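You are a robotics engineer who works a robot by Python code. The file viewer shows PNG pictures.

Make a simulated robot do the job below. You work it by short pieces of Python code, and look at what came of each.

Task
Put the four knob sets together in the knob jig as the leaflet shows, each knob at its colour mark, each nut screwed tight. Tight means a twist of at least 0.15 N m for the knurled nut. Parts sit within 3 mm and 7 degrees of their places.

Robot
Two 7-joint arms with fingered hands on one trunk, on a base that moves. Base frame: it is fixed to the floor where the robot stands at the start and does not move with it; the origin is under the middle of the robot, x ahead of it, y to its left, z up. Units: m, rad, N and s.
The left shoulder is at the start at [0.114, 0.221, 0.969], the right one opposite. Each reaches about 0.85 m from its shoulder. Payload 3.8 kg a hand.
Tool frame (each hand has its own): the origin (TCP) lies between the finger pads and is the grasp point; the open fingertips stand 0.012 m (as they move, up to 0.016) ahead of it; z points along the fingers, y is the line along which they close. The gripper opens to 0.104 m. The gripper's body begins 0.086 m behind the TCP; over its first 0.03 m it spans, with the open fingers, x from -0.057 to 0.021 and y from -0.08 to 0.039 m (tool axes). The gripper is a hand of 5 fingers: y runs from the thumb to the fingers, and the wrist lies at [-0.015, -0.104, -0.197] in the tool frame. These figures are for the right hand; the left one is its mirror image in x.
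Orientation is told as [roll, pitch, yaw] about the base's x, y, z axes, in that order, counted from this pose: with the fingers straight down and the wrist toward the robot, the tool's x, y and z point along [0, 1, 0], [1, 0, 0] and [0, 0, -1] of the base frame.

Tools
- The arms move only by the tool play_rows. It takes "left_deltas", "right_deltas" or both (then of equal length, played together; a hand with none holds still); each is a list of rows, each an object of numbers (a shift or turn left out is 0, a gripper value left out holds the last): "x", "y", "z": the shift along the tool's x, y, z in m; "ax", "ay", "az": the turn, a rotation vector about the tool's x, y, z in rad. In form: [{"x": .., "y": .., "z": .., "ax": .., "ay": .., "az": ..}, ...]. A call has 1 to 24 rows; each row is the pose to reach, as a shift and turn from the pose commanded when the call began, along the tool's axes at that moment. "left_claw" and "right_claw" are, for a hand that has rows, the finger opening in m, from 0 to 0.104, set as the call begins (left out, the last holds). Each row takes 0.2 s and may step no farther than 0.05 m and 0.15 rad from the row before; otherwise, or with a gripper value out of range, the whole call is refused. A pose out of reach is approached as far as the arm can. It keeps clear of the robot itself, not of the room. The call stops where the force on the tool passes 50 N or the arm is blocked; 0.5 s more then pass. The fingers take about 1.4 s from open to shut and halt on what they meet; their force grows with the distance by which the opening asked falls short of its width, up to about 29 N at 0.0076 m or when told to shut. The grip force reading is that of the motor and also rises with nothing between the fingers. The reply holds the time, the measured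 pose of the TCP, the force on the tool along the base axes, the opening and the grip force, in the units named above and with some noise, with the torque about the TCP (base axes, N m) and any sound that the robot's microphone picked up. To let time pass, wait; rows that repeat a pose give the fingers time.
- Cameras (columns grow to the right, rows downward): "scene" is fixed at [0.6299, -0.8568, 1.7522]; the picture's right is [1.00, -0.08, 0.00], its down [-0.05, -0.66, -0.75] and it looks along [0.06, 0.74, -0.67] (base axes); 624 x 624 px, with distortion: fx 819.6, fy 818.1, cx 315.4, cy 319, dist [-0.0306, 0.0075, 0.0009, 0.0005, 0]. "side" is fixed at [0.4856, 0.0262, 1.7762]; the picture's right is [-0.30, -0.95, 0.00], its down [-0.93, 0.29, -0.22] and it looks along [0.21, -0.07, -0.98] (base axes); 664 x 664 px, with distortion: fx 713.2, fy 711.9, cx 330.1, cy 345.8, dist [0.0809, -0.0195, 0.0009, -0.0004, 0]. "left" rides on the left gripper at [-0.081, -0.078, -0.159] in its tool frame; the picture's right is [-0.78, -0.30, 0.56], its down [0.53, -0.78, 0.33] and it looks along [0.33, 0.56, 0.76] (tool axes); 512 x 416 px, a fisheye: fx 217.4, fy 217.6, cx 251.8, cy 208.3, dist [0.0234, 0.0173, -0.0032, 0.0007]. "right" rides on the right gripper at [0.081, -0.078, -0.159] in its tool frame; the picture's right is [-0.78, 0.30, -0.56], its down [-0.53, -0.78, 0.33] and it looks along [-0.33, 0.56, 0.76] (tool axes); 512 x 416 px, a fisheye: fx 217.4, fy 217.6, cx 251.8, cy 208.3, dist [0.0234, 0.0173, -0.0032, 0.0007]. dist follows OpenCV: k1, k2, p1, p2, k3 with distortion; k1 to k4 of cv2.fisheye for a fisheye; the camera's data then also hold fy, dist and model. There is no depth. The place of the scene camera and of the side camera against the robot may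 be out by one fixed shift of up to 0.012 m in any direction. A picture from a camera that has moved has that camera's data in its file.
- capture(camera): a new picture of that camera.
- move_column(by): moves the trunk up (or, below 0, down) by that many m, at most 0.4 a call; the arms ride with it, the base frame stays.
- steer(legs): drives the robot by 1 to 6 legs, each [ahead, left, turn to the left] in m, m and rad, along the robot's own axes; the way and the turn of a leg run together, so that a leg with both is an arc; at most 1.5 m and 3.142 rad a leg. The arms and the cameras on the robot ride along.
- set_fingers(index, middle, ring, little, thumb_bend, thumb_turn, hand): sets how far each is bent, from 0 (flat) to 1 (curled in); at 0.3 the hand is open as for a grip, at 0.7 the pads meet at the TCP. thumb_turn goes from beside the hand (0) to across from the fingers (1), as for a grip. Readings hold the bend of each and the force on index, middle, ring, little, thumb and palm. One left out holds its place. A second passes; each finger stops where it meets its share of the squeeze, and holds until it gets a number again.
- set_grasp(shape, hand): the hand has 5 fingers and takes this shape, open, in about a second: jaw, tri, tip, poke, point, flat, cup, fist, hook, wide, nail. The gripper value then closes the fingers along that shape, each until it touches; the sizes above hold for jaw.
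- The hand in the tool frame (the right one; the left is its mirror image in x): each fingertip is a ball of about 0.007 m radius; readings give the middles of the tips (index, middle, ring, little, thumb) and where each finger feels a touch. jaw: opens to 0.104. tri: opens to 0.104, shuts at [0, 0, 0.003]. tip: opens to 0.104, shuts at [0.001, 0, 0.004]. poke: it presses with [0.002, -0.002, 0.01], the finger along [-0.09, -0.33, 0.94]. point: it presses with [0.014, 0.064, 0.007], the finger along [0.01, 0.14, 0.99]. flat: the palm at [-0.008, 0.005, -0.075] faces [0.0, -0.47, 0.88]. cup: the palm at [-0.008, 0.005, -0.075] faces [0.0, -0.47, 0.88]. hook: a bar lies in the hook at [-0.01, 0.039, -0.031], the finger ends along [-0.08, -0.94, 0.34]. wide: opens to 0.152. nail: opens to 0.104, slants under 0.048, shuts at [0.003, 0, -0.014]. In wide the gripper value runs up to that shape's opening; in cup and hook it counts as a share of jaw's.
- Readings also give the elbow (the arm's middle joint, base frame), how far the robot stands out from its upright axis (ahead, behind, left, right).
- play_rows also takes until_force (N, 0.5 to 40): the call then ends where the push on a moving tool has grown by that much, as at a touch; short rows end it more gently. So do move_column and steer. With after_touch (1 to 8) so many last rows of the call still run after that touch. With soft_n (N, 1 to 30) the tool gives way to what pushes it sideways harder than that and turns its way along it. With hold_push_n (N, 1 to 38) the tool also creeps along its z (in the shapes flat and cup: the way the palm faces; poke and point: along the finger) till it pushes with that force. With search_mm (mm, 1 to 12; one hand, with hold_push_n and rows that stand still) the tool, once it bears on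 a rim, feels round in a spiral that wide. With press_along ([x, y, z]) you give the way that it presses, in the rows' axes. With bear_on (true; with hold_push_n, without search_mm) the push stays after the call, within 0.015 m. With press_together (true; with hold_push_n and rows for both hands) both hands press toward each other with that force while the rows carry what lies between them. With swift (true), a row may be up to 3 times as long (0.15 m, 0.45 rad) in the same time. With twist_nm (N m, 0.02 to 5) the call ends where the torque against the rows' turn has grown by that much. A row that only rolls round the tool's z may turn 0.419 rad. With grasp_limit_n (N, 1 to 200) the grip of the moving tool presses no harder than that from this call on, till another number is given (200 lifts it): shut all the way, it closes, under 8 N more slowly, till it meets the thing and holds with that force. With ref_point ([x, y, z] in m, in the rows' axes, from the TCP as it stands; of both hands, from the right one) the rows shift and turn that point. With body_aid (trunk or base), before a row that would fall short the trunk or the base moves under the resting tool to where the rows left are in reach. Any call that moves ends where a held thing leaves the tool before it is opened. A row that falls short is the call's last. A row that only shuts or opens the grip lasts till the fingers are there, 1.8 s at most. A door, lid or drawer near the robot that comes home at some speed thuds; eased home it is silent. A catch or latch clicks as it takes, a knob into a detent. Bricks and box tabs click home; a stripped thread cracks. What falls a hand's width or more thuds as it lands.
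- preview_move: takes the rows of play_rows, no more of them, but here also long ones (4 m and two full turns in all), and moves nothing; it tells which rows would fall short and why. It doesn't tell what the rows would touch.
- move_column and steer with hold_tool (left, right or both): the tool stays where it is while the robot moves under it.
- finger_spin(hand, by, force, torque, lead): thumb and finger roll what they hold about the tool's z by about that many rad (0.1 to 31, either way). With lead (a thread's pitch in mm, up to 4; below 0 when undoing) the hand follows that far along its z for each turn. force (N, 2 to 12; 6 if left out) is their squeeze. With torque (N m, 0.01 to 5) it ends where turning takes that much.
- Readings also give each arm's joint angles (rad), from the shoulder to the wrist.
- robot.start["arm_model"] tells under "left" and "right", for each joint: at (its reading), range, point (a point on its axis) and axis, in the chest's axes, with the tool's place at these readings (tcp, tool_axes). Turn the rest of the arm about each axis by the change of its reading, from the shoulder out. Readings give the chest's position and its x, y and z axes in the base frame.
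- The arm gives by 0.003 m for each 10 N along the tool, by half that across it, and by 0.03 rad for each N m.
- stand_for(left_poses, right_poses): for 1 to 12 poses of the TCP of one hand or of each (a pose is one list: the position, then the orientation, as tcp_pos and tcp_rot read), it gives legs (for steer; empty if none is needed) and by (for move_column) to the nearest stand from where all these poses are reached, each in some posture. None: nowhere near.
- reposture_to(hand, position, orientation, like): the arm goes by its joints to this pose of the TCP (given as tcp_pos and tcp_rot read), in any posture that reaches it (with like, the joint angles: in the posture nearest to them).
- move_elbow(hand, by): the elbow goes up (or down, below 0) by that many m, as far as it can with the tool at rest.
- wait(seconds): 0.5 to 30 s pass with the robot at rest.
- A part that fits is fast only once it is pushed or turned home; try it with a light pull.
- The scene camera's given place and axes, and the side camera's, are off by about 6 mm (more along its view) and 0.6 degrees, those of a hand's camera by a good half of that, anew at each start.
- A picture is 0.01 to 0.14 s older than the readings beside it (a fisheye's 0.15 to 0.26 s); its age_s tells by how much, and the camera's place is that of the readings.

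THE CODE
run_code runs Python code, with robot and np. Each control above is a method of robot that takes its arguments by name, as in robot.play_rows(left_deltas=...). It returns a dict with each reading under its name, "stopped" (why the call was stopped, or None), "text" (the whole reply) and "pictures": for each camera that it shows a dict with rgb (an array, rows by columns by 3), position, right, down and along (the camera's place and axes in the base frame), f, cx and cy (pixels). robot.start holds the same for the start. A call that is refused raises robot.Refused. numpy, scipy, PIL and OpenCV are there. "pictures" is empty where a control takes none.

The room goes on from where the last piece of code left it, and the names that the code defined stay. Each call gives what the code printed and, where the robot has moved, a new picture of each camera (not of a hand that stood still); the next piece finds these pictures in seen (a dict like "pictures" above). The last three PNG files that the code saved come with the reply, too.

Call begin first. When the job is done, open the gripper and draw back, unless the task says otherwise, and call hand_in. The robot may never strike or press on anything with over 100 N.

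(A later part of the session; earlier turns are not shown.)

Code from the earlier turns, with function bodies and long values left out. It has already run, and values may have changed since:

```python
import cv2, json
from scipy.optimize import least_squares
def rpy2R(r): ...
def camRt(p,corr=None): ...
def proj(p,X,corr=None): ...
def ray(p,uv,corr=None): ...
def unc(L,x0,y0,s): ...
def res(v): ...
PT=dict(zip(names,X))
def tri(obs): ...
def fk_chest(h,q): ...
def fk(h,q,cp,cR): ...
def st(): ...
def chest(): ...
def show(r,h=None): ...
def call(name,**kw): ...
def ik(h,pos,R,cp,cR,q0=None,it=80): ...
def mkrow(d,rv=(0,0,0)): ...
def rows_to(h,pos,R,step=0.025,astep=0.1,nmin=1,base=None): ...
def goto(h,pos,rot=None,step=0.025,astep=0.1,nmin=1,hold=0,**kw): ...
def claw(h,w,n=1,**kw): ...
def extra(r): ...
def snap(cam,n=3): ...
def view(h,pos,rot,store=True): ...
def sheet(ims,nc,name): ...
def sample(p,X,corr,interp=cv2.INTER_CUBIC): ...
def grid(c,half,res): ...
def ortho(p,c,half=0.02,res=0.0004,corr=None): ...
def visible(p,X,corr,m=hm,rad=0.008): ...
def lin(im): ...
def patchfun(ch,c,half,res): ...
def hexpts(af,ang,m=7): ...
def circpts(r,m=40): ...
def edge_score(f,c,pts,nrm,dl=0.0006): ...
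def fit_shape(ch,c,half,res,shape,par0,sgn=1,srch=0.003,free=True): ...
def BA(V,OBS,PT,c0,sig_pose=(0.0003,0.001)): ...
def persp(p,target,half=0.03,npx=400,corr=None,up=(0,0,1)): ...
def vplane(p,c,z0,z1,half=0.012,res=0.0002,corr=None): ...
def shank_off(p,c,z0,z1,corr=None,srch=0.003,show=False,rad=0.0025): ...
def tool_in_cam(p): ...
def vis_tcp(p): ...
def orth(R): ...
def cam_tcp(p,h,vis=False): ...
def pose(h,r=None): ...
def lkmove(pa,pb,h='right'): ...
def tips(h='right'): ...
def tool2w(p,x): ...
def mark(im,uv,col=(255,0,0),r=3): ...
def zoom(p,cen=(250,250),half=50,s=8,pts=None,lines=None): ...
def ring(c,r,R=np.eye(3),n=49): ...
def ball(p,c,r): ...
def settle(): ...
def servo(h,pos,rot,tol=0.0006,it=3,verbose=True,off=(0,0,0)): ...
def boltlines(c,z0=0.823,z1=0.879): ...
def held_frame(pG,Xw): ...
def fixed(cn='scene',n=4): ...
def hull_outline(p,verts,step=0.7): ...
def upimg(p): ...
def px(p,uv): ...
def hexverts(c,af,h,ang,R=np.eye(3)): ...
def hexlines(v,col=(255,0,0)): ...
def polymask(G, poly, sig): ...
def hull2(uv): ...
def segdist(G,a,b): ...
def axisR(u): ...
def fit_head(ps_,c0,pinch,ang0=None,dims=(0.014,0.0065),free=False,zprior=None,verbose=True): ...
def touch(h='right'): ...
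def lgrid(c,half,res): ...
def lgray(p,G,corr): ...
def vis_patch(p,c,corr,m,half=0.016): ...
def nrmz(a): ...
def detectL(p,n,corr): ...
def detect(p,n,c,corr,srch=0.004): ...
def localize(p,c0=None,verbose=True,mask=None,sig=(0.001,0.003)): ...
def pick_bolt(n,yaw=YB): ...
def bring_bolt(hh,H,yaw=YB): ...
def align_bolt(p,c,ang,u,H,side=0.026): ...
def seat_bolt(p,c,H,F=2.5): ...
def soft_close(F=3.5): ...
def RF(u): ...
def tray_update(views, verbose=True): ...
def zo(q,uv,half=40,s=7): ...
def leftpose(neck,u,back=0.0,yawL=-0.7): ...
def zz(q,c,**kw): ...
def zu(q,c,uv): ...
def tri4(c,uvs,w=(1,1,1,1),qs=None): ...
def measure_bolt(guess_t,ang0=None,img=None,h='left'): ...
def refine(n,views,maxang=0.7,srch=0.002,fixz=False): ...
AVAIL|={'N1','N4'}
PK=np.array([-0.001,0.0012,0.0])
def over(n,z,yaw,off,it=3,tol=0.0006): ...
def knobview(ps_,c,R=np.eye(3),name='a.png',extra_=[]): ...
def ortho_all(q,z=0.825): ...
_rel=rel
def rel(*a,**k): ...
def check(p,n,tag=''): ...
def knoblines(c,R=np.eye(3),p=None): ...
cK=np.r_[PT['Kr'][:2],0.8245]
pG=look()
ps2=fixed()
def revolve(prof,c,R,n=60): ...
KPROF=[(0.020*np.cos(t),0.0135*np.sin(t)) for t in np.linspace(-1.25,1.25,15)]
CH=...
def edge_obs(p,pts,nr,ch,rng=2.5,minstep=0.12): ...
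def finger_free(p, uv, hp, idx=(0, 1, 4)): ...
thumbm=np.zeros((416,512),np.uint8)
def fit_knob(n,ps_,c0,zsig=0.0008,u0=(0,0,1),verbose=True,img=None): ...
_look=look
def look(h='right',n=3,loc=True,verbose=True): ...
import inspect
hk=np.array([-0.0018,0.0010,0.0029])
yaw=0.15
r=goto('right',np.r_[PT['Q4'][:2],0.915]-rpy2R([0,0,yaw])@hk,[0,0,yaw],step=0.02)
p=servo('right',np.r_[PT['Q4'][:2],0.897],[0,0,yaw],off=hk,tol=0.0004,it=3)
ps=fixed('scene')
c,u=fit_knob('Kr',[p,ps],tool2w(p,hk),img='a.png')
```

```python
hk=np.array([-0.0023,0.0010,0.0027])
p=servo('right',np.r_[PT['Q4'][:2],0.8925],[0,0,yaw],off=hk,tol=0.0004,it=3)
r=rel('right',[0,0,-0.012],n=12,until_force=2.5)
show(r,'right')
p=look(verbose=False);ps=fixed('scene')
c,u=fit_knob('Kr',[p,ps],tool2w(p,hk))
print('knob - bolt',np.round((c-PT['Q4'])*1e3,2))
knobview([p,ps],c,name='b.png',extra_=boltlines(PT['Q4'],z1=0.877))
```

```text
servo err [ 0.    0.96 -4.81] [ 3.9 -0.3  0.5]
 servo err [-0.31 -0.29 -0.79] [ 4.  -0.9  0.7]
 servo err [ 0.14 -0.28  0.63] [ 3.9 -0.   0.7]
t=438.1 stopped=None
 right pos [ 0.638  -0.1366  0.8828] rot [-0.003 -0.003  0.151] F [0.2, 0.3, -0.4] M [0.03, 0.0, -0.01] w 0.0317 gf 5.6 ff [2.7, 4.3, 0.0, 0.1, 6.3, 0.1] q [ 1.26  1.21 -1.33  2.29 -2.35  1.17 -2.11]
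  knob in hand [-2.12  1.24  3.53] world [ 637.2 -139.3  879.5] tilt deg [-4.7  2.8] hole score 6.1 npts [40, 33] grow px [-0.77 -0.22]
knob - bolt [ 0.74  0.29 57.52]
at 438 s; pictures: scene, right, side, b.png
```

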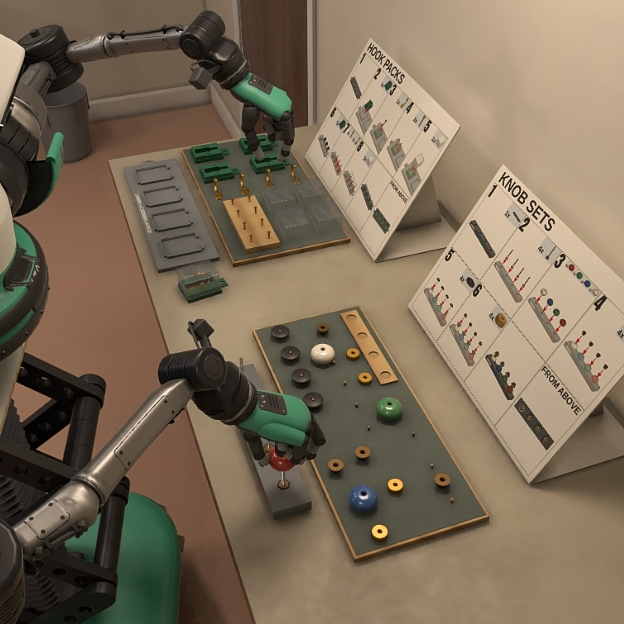

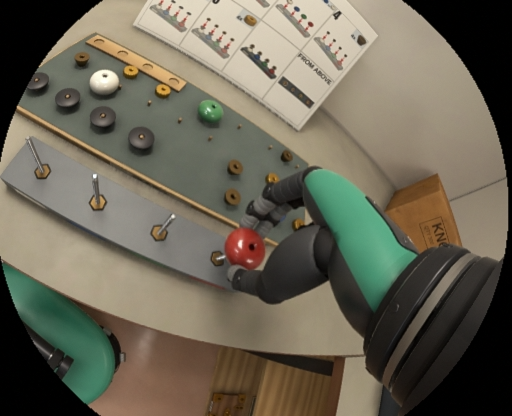

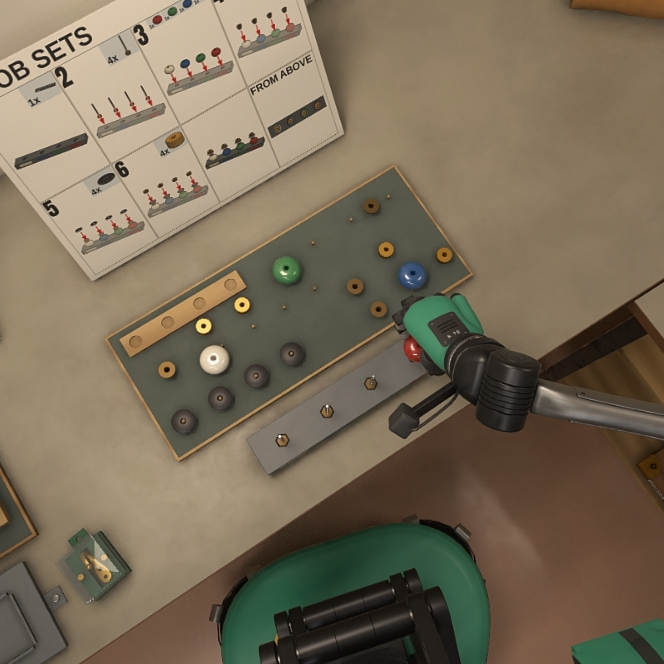

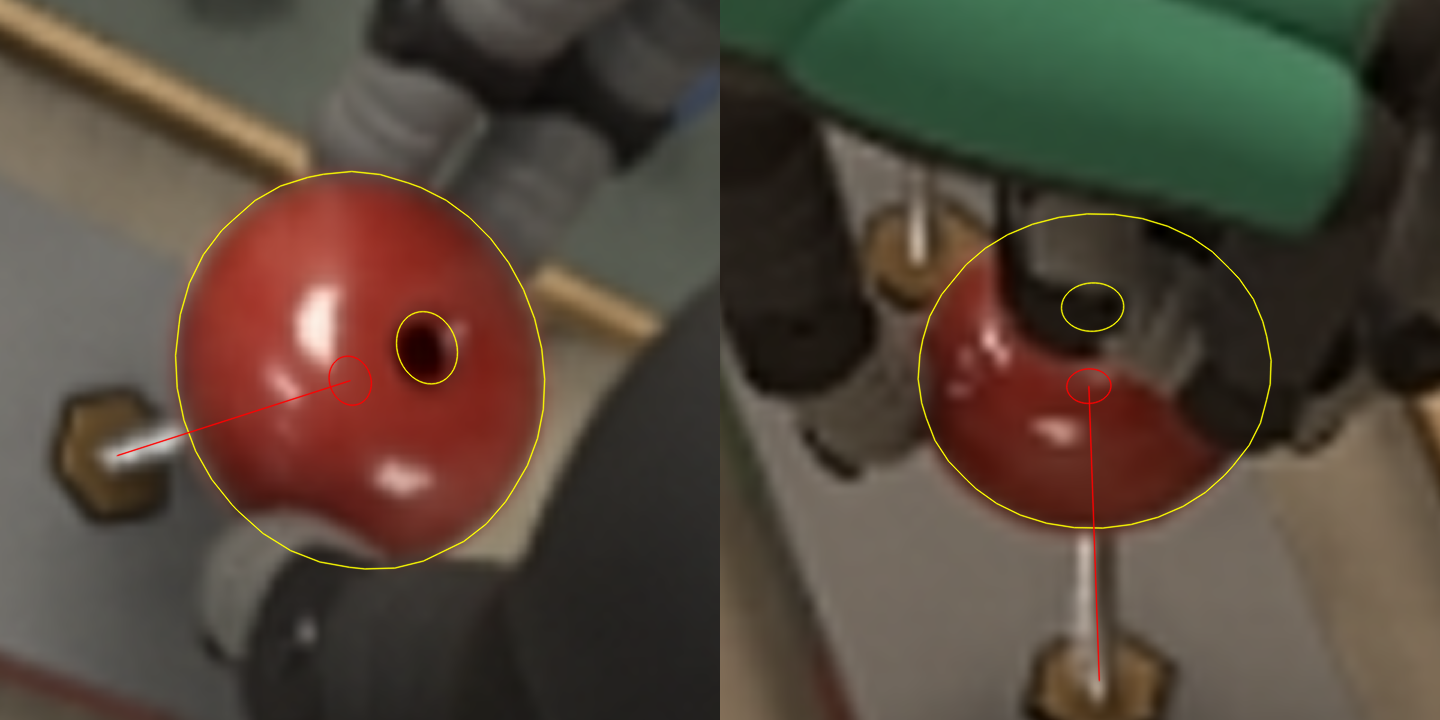

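```python
r=rel('right',[-0.0005,0,-0.036],n=18,until_force=2.5)
show(r,'right')
p=look(verbose=False);print(np.round(p['vt'][0],4), np.round((tool2w(p,hk)-PT['Q4'])*1e3,2))
if not r['stopped']:
    e=PT['Q4']-tool2w(p,hk)
    r=rel('right',[e[0]*.7,e[1]*.7,-0.014],n=14,until_force=2.5)
    show(r,'right')
p=look(verbose=False);ps=fixed('scene');print(np.round(p['vt'][0],4))
c,u=fit_knob('Kr',[p,ps],tool2w(p,hk))
print('knob - bolt',np.round((c-PT['Q4'])*1e3,2))
knobview([p,ps],c,name='b.png',extra_=boltlines(PT['Q4'],z1=0.877))
```

```text
t=442.0 stopped=None
 right pos [ 0.6356 -0.1367  0.8474] rot [-0.003 -0.003  0.151] F [-0.1, -0.4, -0.3] M [-0.01, -0.03, -0.04] w 0.0309 gf 6.2 ff [2.7, 3.7, 0.0, 0.1, 6.1, 0.1] q [ 1.19  1.2  -1.37  2.26 -2.45  1.11 -2.08]
[ 0.6346 -0.1374  0.8467] [-0.6   0.07 21.99]
t=444.7 stopped=stopped in row 11 (right hand): the force on the tool changed by as much as was asked; the commanded pose now lies on the row's line, as far along as the tool got
 right pos [ 0.6349 -0.1372  0.8387] rot [-0.003 -0.003  0.149] F [0.4, -0.4, 1.5] M [0.0, -0.02, -0.03] w 0.0307 gf 6.5 ff [2.6, 3.8, 0.0, 0.0, 6.1, 0.0] q [ 1.18  1.19 -1.38  2.25 -2.47  1.09 -2.07]
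[ 0.6346 -0.1371  0.8376]
  knob in hand [-2.68  1.25  3.44] world [ 636.2 -139.6  834.2] tilt deg [ -8.7 -11.1] hole score 5.7 npts [34, 31] grow px [-0.79 -0.26]
knob - bolt [-0.31  0.01 12.18]
at 445 s; pictures: scene, right, side, b.png
```

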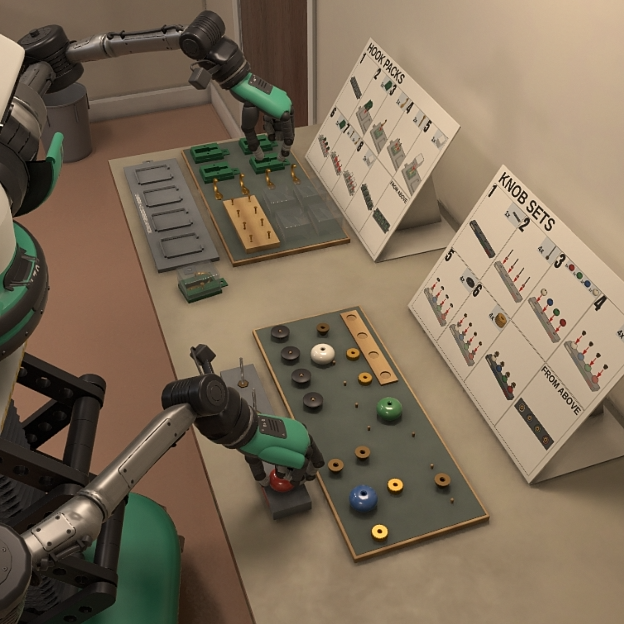

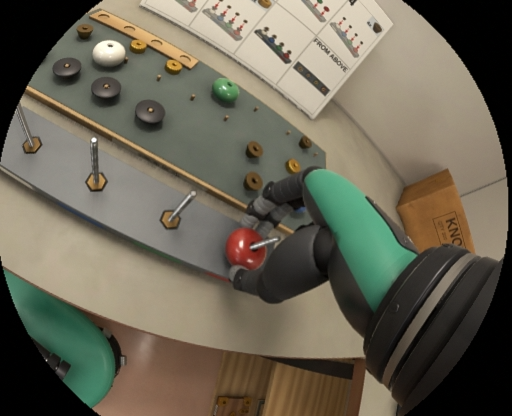

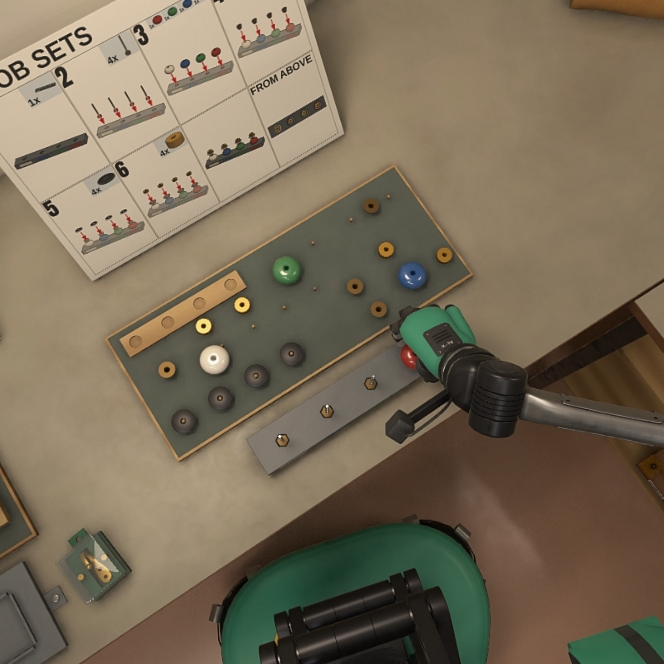

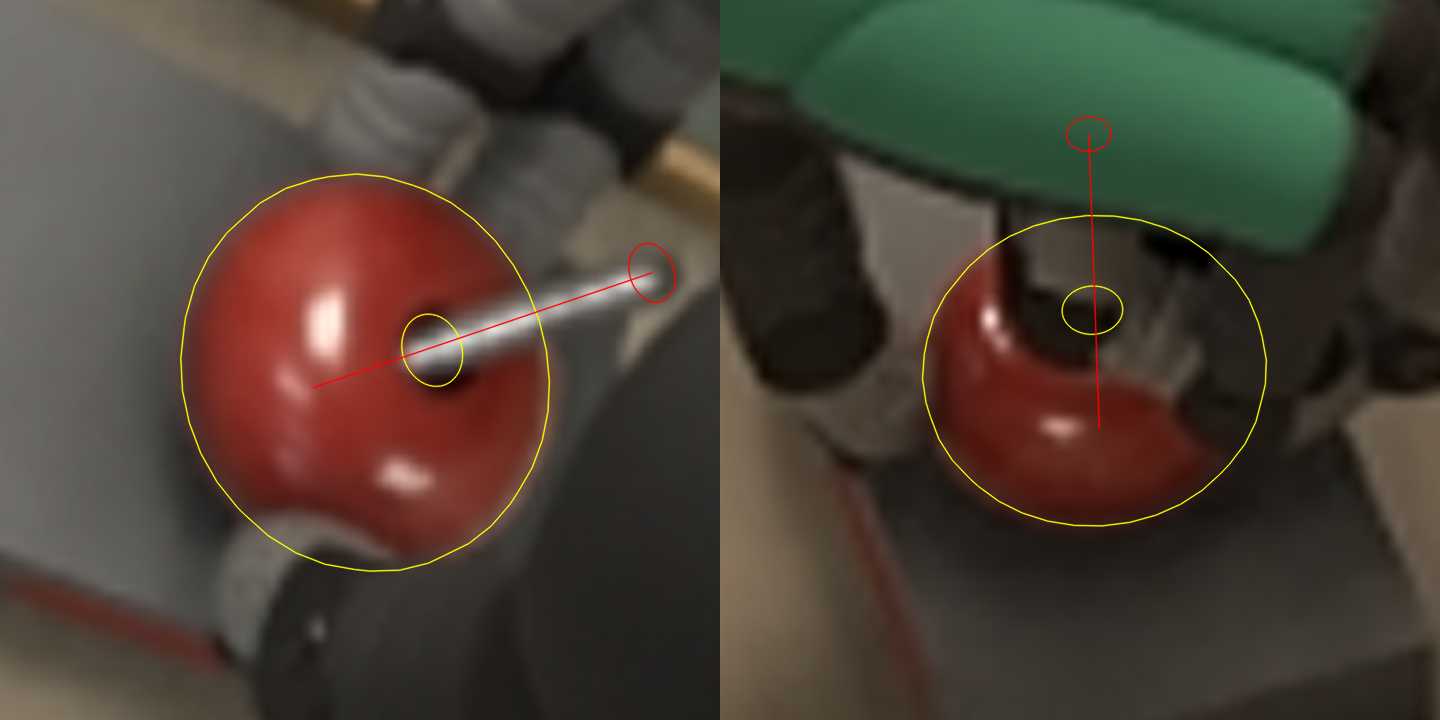

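```python
r=claw('right',0.050,n=3);show(r,'right')
r=rel('right',[0,0,0.02],n=5,until_force=4);
r=rel('right',[0,0,0.055],n=6)
p=look(verbose=False)
def place_view(n,name='a.png',zc=0.845,lines=None,pics=None):
    pics=pics or [look(verbose=False),fixed('scene'),fixed('side')]
    c=np.r_[PT[n][:2],zc]
    sheet([zoom(q,proj(q,c,q['corr']),*((45,6) if q['cam'] in('right','left') else (30,9)),lines=lines if lines is not None else boltlines(c,z1=0.877)) for q in pics],len(pics),name)
goto('right',np.r_[PT['Kg'][:2],0.915],[0,0,0.15],step=0.03)
goto('right',np.r_[PT['Kg'][:2],0.865],[0,0,0.15],step=0.02);settle()
p=look(verbose=False);check(p,'Kg');ps=fixed('scene');check(ps,'Kg');
knobview([p,ps],np.r_[PT['Kg'][:2],0.8245],name='b.png')
place_view('Q4')
print(tips())
```

```text
t=446.6 stopped=None
 right pos [ 0.6373 -0.1381  0.8389] rot [-0.003 -0.003  0.151] F [-0.1, -0.2, 0.5] M [0.01, -0.04, 0.01] w 0.0494 gf 0.1 ff [0.0, 0.0, 0.0, 0.0, 0.0, 0.0] q [ 1.18  1.19 -1.38  2.25 -2.47  1.09 -2.07]
   Kg seen off [-0.09  0.02] [3.] score 5.6
   Kg seen off [ 0.07 -0.08] [2.5] score 5.8
[[ 0.0092  0.0323  0.0039]
 [-0.0096  0.0325  0.0043]
 [-0.0251 -0.0065 -0.0544]
 [-0.0362 -0.0082 -0.0617]
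 [ 0.0003 -0.0334  0.0029]]
at 453 s; pictures: scene, right, side, b.png, a.png
```

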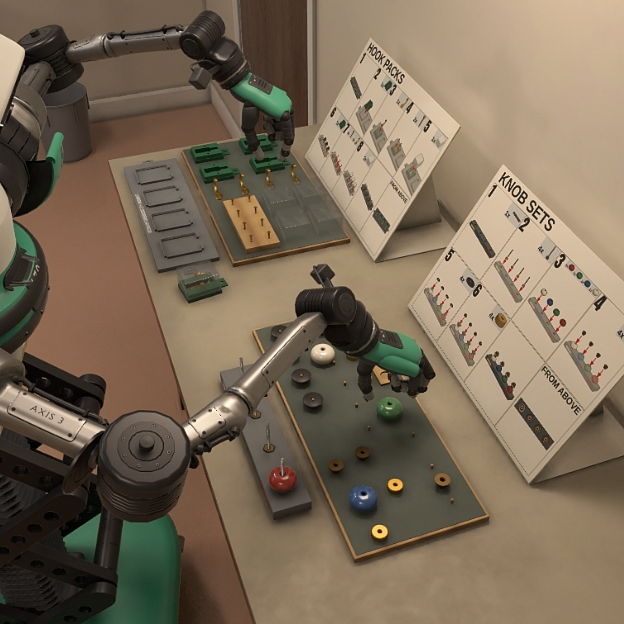

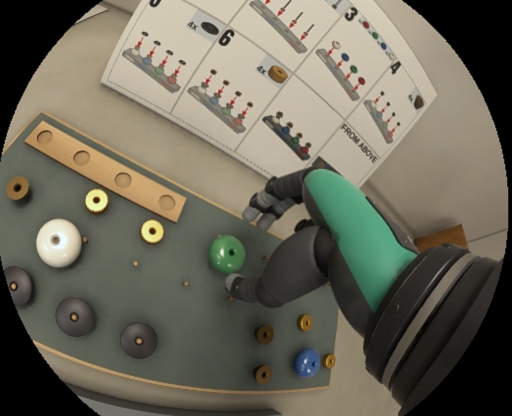

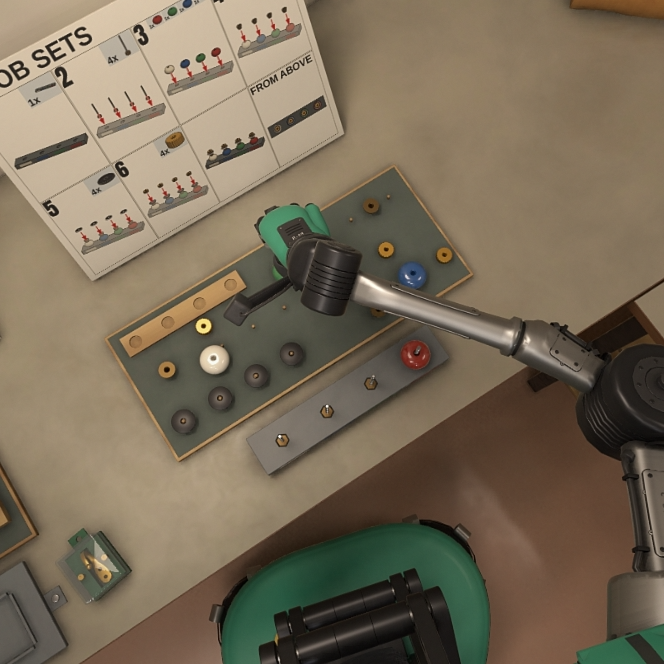

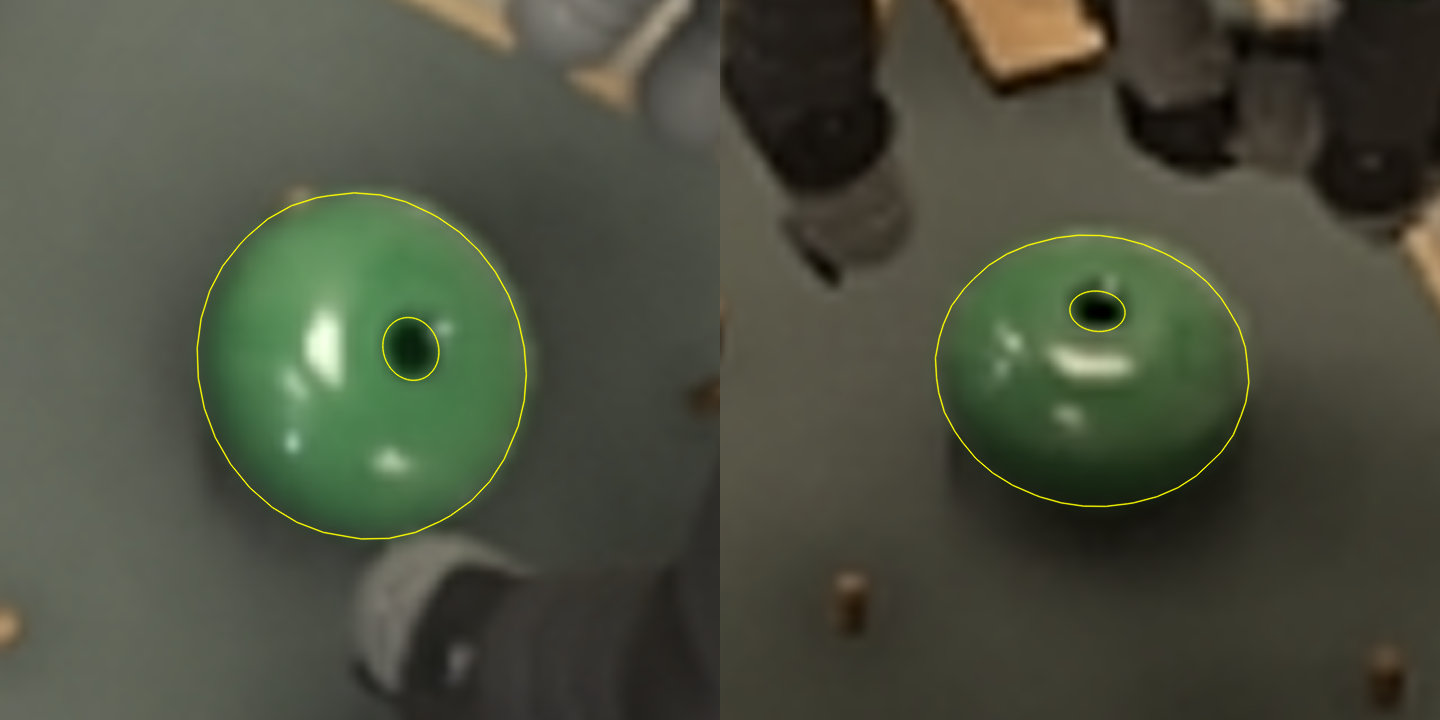

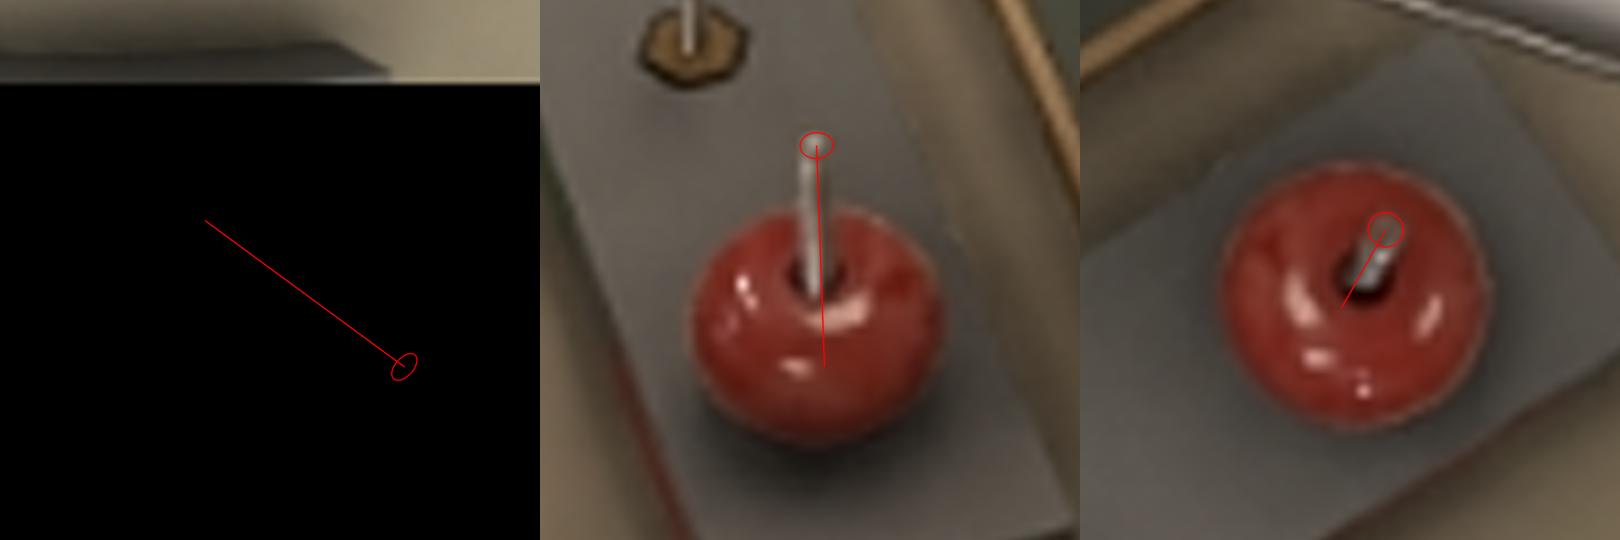

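```python
def approach(n,z,yaw,off,tol=0.0006,zs=0.018,smin=3,maxoff=0.0015):
    R=rpy2R([0,0,yaw])
    goto('right',np.r_[PT[n][:2],z+0.035]-R@off,[0,0,yaw],step=0.02);settle()
    p=look(verbose=False);X_,s=check(p,n,'above')
    if s<smin or np.linalg.norm((X_-PT[n])[:2])>maxoff: print('ABORT');return None
    AVAIL.discard(n)
    p=servo('right',np.r_[PT[n][:2],z+zs],[0,0,yaw],it=1,tol=0.001,off=off,verbose=False)
    X_,s=check(p,n,'near')
    if s<smin or np.linalg.norm((X_-PT[n])[:2])>maxoff: print('ABORT');return None
    e=np.r_[PT[n][:2],z]-tool2w(p,off)
    r=rel('right',e,n=6,until_force=3)
    if r['stopped']: print('ABORT',r['stopped']);show(r,'right');return None
    p=servo('right',np.r_[PT[n][:2],z],[0,0,yaw],it=2,tol=tol,off=off)
    X_,s=check(p,n,'at')
    if s<smin or np.linalg.norm((X_-PT[n])[:2])>maxoff: print('ABORT');return None
    return p
def pick_knob(n,yaw):
    p=approach(n,0.828,yaw,np.array([-0.0015,0.0010,0]))
    if p is None: return None
    r=claw('right',0.0,n=3,grasp_limit_n=6);show(r,'right');print(touch())
    r=rel('right',[0,0,0.016],n=4);r=rel('right',[0,0,0.07],n=7);settle()
    show(st(),'right')
    p=look(verbose=False);ps=fixed('scene')
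    c,u=fit_knob(n,[p,ps],tool2w(p,[-0.002,0.001,0.003]),img='a.png')
    return held_frame(p,c)
print(CH.keys())
hk=pick_knob('Kg',-0.15);print(hk)
```

```text
dict_keys(['Kr', 'Kg', 'Kb', 'Kw'])
  above Kg seen off [-0.05  0.25] [2.8] score 5.6
  near Kg seen off [0.15 0.27] [2.9] score 5.6
 servo err [-0.18 -0.51 -1.71] [-4.3 -1.5  1.5]
 servo err [ 0.37 -0.39  0.66] [-4.1 -1.6  1.7]
  at Kg seen off [-0.12  0.36] [2.9] score 5.3
t=462.1 stopped=None
 right pos [ 0.8024 -0.0088  0.8284] rot [ 0.003  0.002 -0.15 ] F [1.2, -0.4, -0.4] M [-0.01, 0.01, -0.04] w 0.0314 gf 4.3 ff [1.8, 2.7, 0.1, 0.0, 4.3, 0.0] q [ 1.33  0.41 -1.4   1.42 -2.52  1.28 -1.91]
right_touch: [[0.0077, 0.0171, 0.0033], [-0.0087, 0.0172, 0.0038], -, -, [-0.0011, -0.0193, 0.0024]]
t=465.5 stopped=None
 right pos [ 0.8041 -0.0081  0.9143] rot [ 0.003  0.002 -0.15 ] F [0.1, 0.0, -0.5] M [0.0, -0.02, 0.02] w 0.0320 gf 4.1 ff [1.6, 3.0, 0.0, 0.0, 4.3, 0.0] q [ 1.46  0.43 -1.33  1.49 -2.4   1.42 -1.96]
  knob in hand [-1.92  0.93  2.41] world [804.  -10.2 910.9] tilt deg [-1.2 -0. ] hole score 5.4 npts [37, 28] grow px [-1.   -0.44]
[-0.0019  0.0009  0.0024]
at 466 s; pictures: scene, right, side, a.png
```

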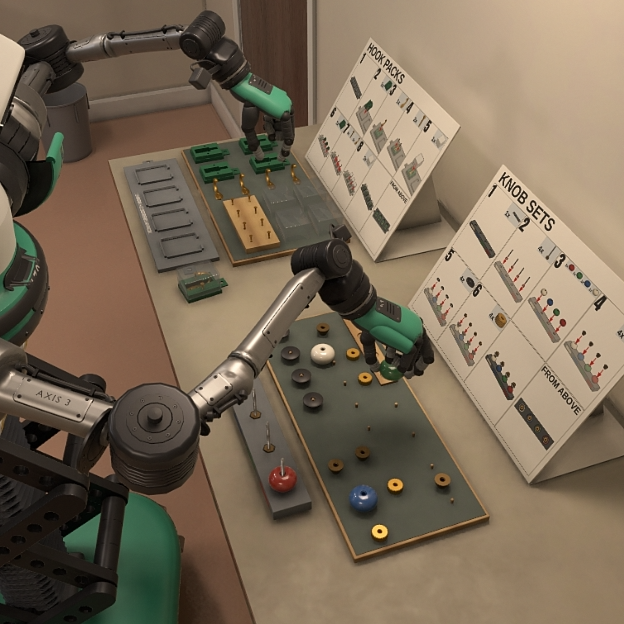

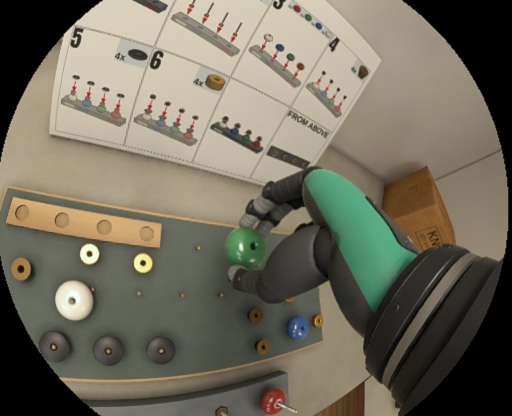

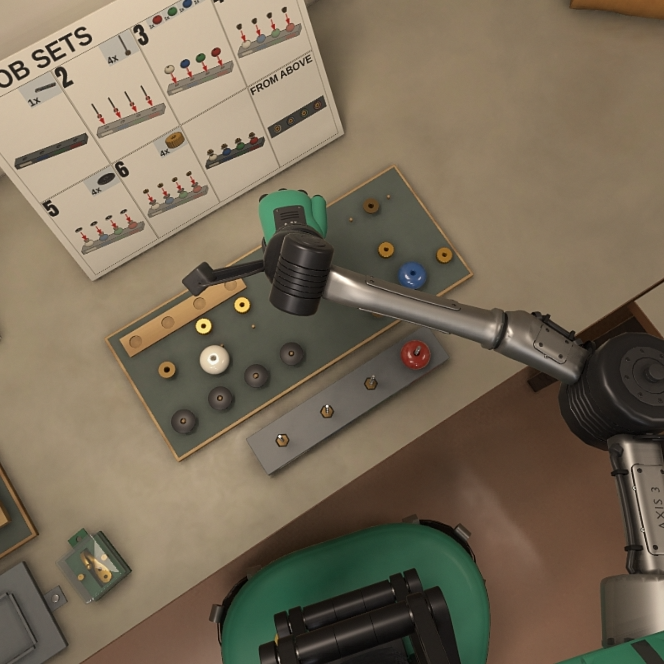

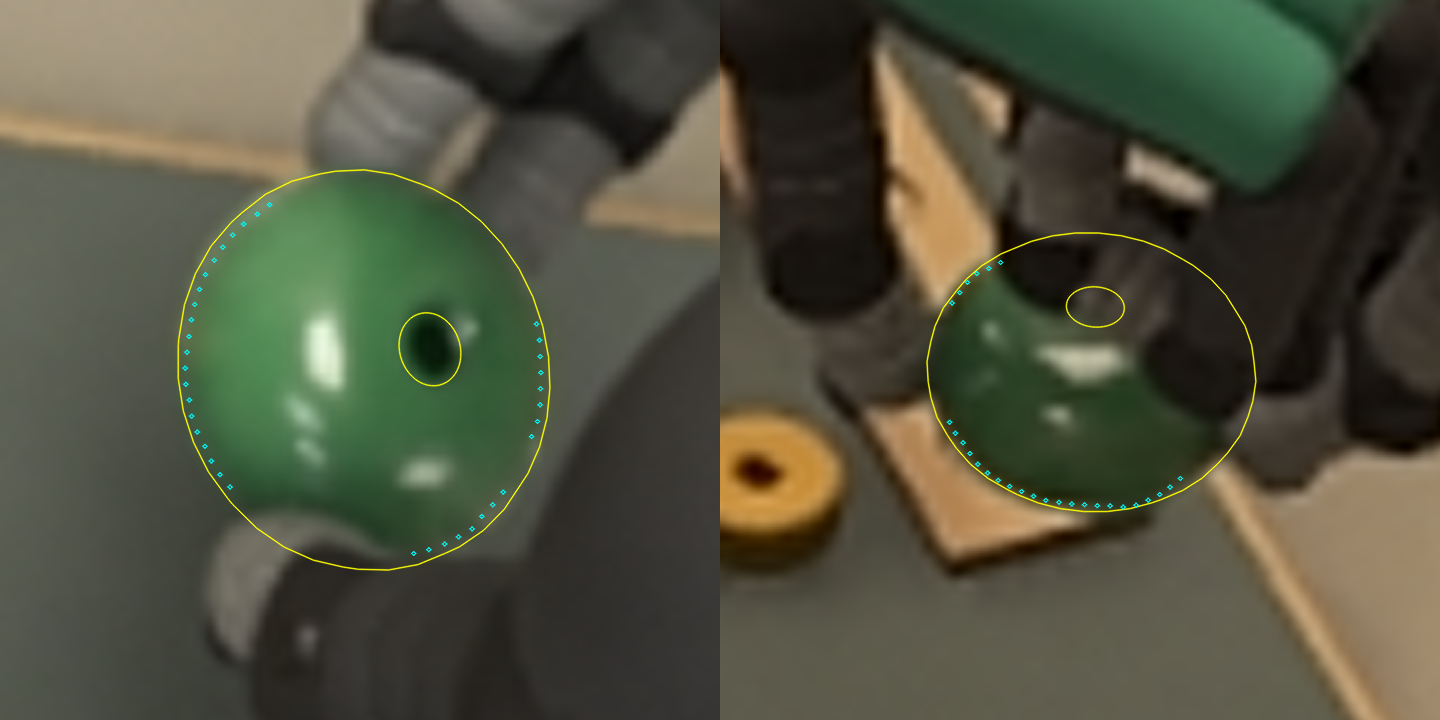

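```python
def place_knob(n,q,hk,yaw=0.3):
    R=rpy2R([0,0,yaw])
    goto('right',np.r_[PT[q][:2],0.912]-R@hk,[0,0,yaw],step=0.02)
    p=servo('right',np.r_[PT[q][:2],0.899],[0,0,yaw],off=hk,tol=0.001,it=1,verbose=False)
    ps=fixed('scene');c,u=fit_knob(n,[p,ps],tool2w(p,hk));h2=held_frame(p,c)
    if np.linalg.norm(h2-hk)>0.002: print('ABORT in hand changed');return None
    hk=(hk+h2)/2
    p=servo('right',np.r_[PT[q][:2],0.8925],[0,0,yaw],off=hk,tol=0.0005,it=3)
    r=rel('right',[0,0,-0.012],n=12,until_force=2.5)
    p=look(verbose=False);e=PT[q]-tool2w(p,hk);print('entered?',r['stopped'],np.round(-e*1e3,2),r['right_force'])
    if r['stopped']: return None
    r=rel('right',[e[0]*.7,e[1]*.7,e[2]+0.022],n=18,until_force=2.5)
    p=look(verbose=False);e=PT[q]-tool2w(p,hk);print('down',r['stopped'],np.round(-e*1e3,2),r['right_force'])
    if r['stopped']: return None
    r=rel('right',[e[0]*.7,e[1]*.7,-0.014],n=14,until_force=2.5)
    p=look(verbose=False);e=PT[q]-tool2w(p,hk);print('seat',r['stopped'],np.round(-e*1e3,2),r['right_force'])
    knobview([p,fixed('scene')],tool2w(p,hk),name='b.png',extra_=boltlines(PT[q],z1=0.877))
    if not r['stopped'] or abs(-e[2]-0.0125)>0.002: return None
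    r=claw('right',0.050,n=3)
    r=rel('right',[0,0,0.02],n=5,until_force=4)
    if r['stopped']: print('ABORT on rise');return None
    r=rel('right',[0,0,0.055],n=6)
    return True
ok=place_knob('Kg','Q3',hk);print(ok)
```

```text
knob in hand [-2.18  1.53  2.99] world [618.9 -71.1 897.6] tilt deg [-3.9 -0.4] hole score 5.4 npts [39, 34] grow px [-0.87 -0.39]
 servo err [-0.56 -0.95 -5.32] [-0.5 -0.1  3.5]
 servo err [-0.58  0.08  0.22] [-0.4 -0.5  3.6]
 servo err [ 0.12  0.03 -0.22] [-0.5  0.1  3.6]
entered? None [-0.18 -0.38 59.2 ] [0.4, 0.7, -0.4]
down None [ 0.39 -0.02 23.41] [0.7, 0.0, 0.6]
seat stopped in row 13 (right hand): the force on the tool changed by as much as was asked; the commanded pose now lies on the row's line, as far along as the tool got [ 0.37  0.5  11.92] [-0.6, -0.8, 0.8]
True
at 487 s; pictures: scene, right, side, b.png
```

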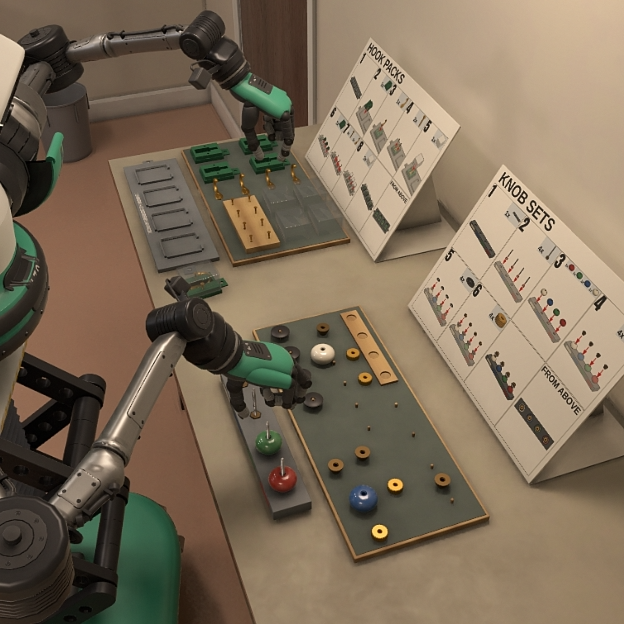

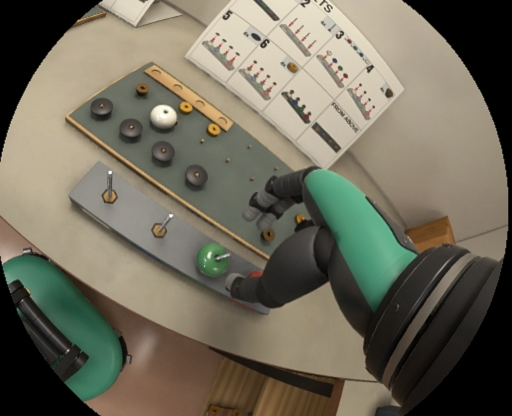

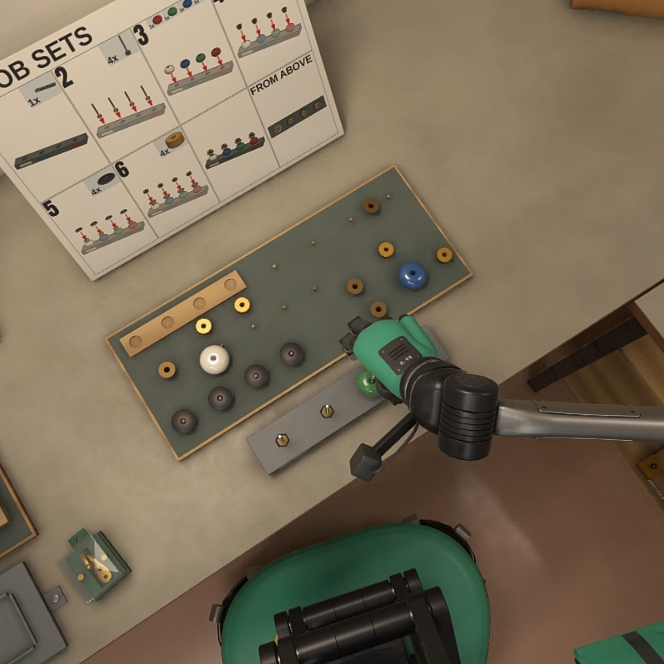

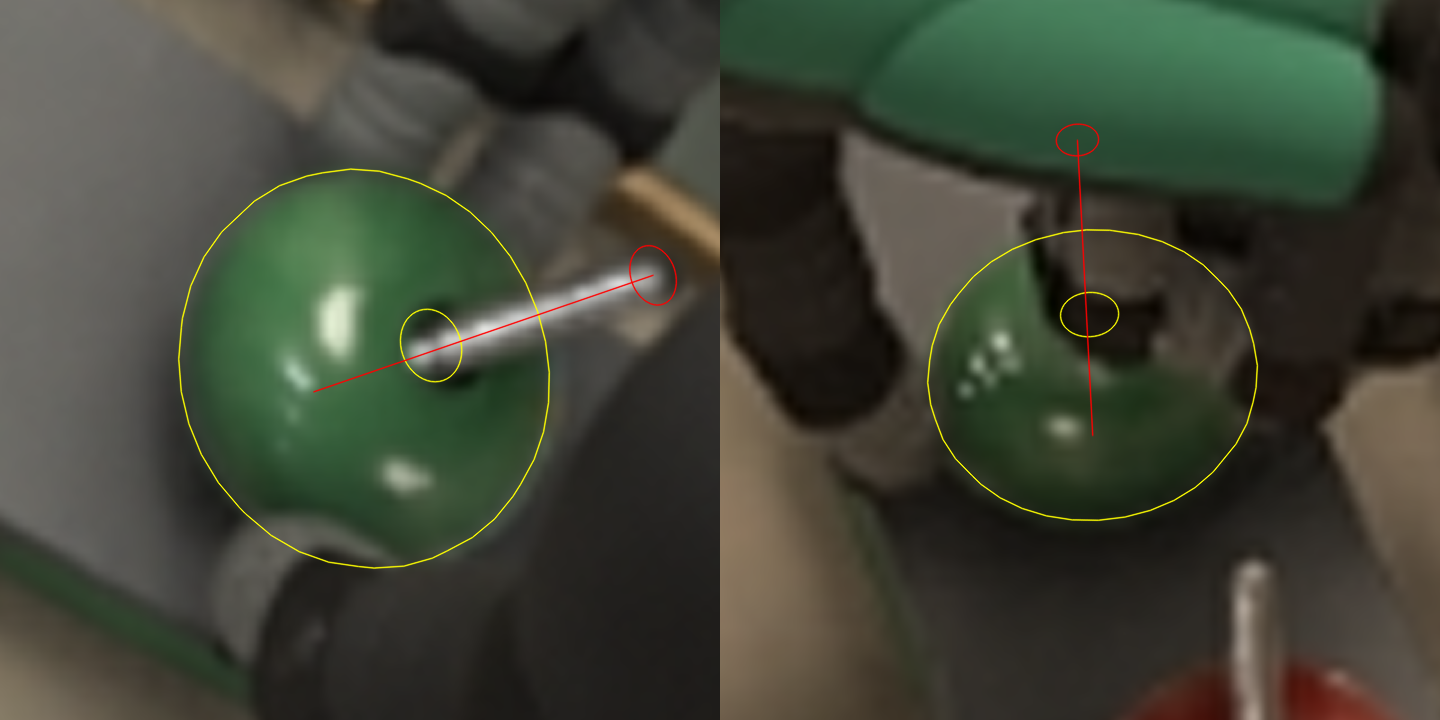

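```python
goto('right',np.r_[PT['Kb'][:2],0.915],[0,0,-0.2],step=0.03)
hk=pick_knob('Kb',-0.2);print(hk)
```

```text
above Kb seen off [-0.12  0.04] [2.8] score 5.1
  near Kb seen off [0.28 0.38] [3.1] score 5.3
 servo err [-0.32 -0.55 -1.57] [-0.4 -1.1 -0.1]
 servo err [0.56 0.33 0.3 ] [ 0.  -1.   0.2]
 servo err [0.32 0.29 0.61] [ 0.2 -0.7 -0.2]
  at Kb seen off [-0.06  0.28] [2.8] score 5.6
t=498.1 stopped=None
 right pos [ 0.7443 -0.1729  0.8277] rot [-0.002 -0.001 -0.201] F [1.3, 0.5, -0.7] M [0.01, -0.03, 0.03] w 0.0341 gf 5.0 ff [2.2, 1.5, 0.1, 0.0, 3.7, 0.0] q [ 1.22  0.95 -1.33  1.83 -2.48  1.2  -1.94]
right_touch: [[0.0067, 0.0175, 0.0036], [-0.0046, 0.0176, 0.0039], -, -, [-0.0002, -0.018, 0.0024]]
t=501.8 stopped=None
 right pos [ 0.746  -0.1733  0.9157] rot [-0.002 -0.002 -0.201] F [0.3, -0.1, -0.7] M [-0.01, -0.03, -0.01] w 0.0323 gf 5.7 ff [2.7, 2.3, 0.0, 0.0, 5.0, 0.0] q [ 1.35  0.97 -1.24  1.9  -2.33  1.36 -2.02]
  knob in hand [-0.79  1.38  2.25] world [ 745.7 -173.3  912.7] tilt deg [-3.5  2.6] hole score 5.6 npts [40, 19] grow px [-0.67 -0.21]
[-0.0008  0.0014  0.0022]
at 502 s; pictures: scene, right, side, a.png
```

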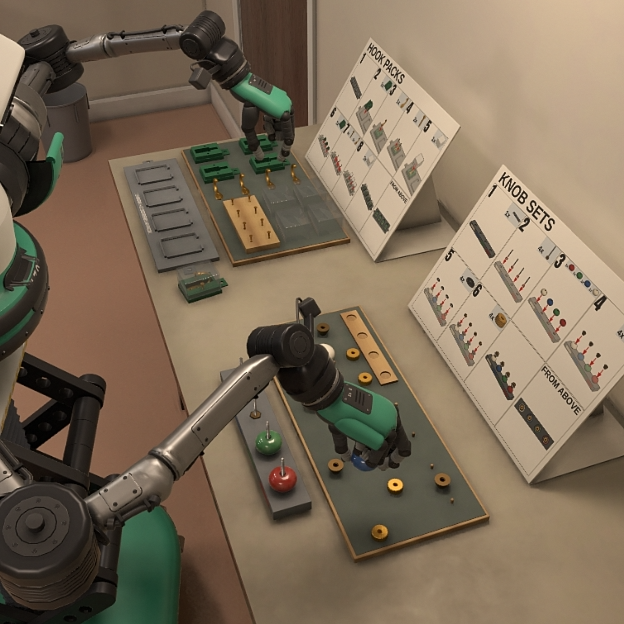

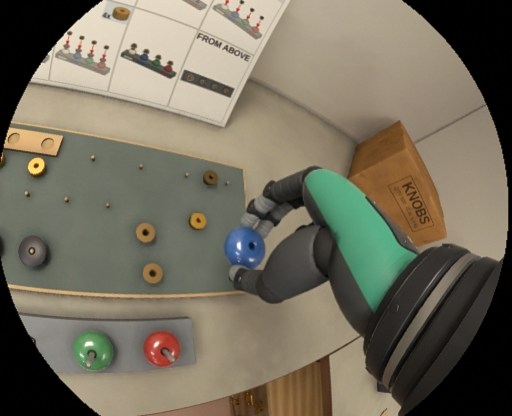

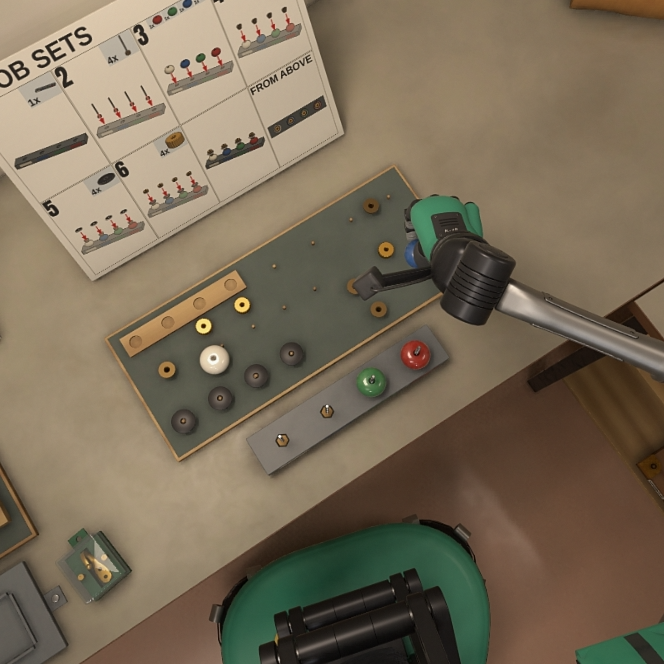

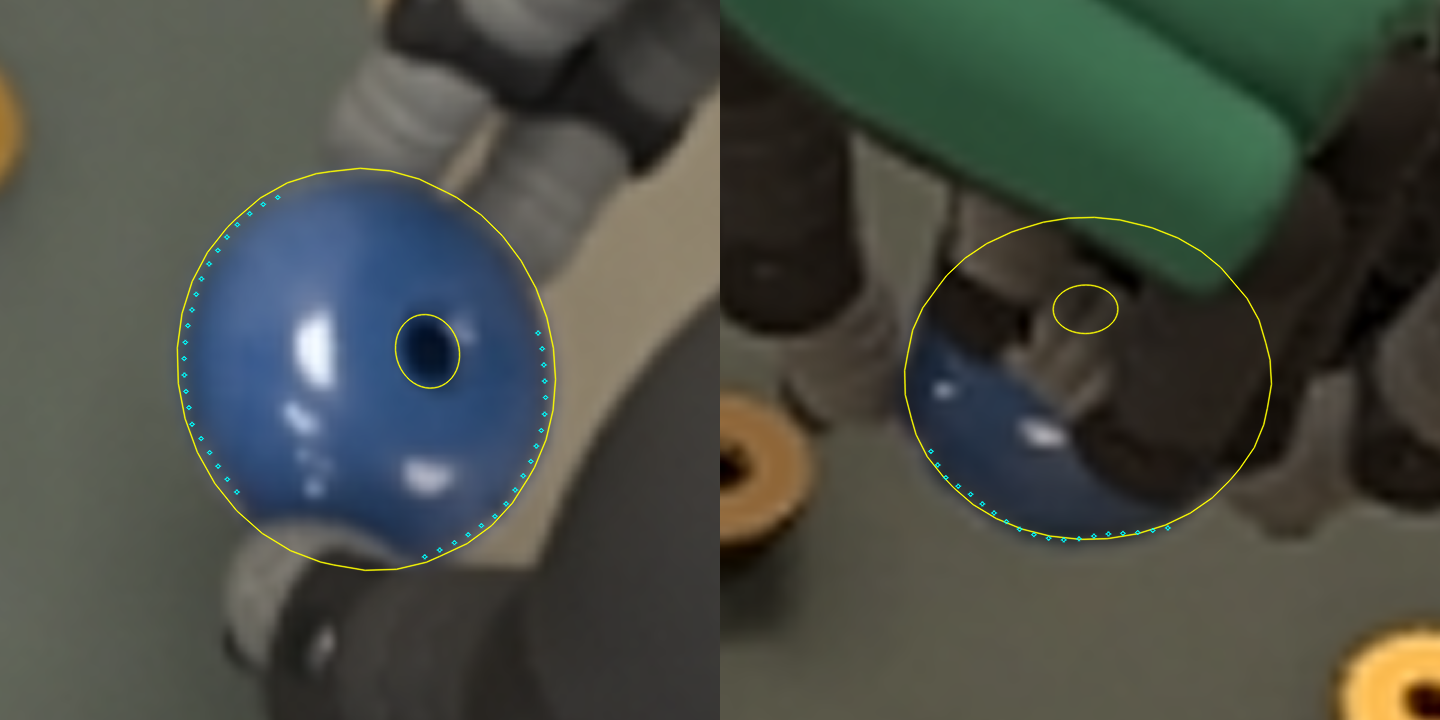

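```python
ok=place_knob('Kb','Q2',hk);print(ok)
```

```text
knob in hand [-0.29  1.34  1.92] world [599.8  -3.4 900. ] tilt deg [-3.5  1.7] hole score 5.3 npts [40, 35] grow px [-1.01 -0.62]
 servo err [-0.5  -0.93 -7.32] [ 2.   0.3 -2.3]
 servo err [ 0.46  0.   -0.94] [ 1.7 -0.3 -3.1]
entered? None [ 0.66 -0.75 58.08] [0.1, -0.2, -0.8]
down None [ 0.45 -0.43 23.37] [-0.2, 0.1, -0.5]
seat stopped in row 12 (right hand): the force on the tool changed by as much as was asked; the commanded pose now lies on the row's line, as far along as the tool got [-0.49  0.36 12.5 ] [0.1, 0.1, 1.2]
True
at 523 s; pictures: scene, right, side, b.png
```

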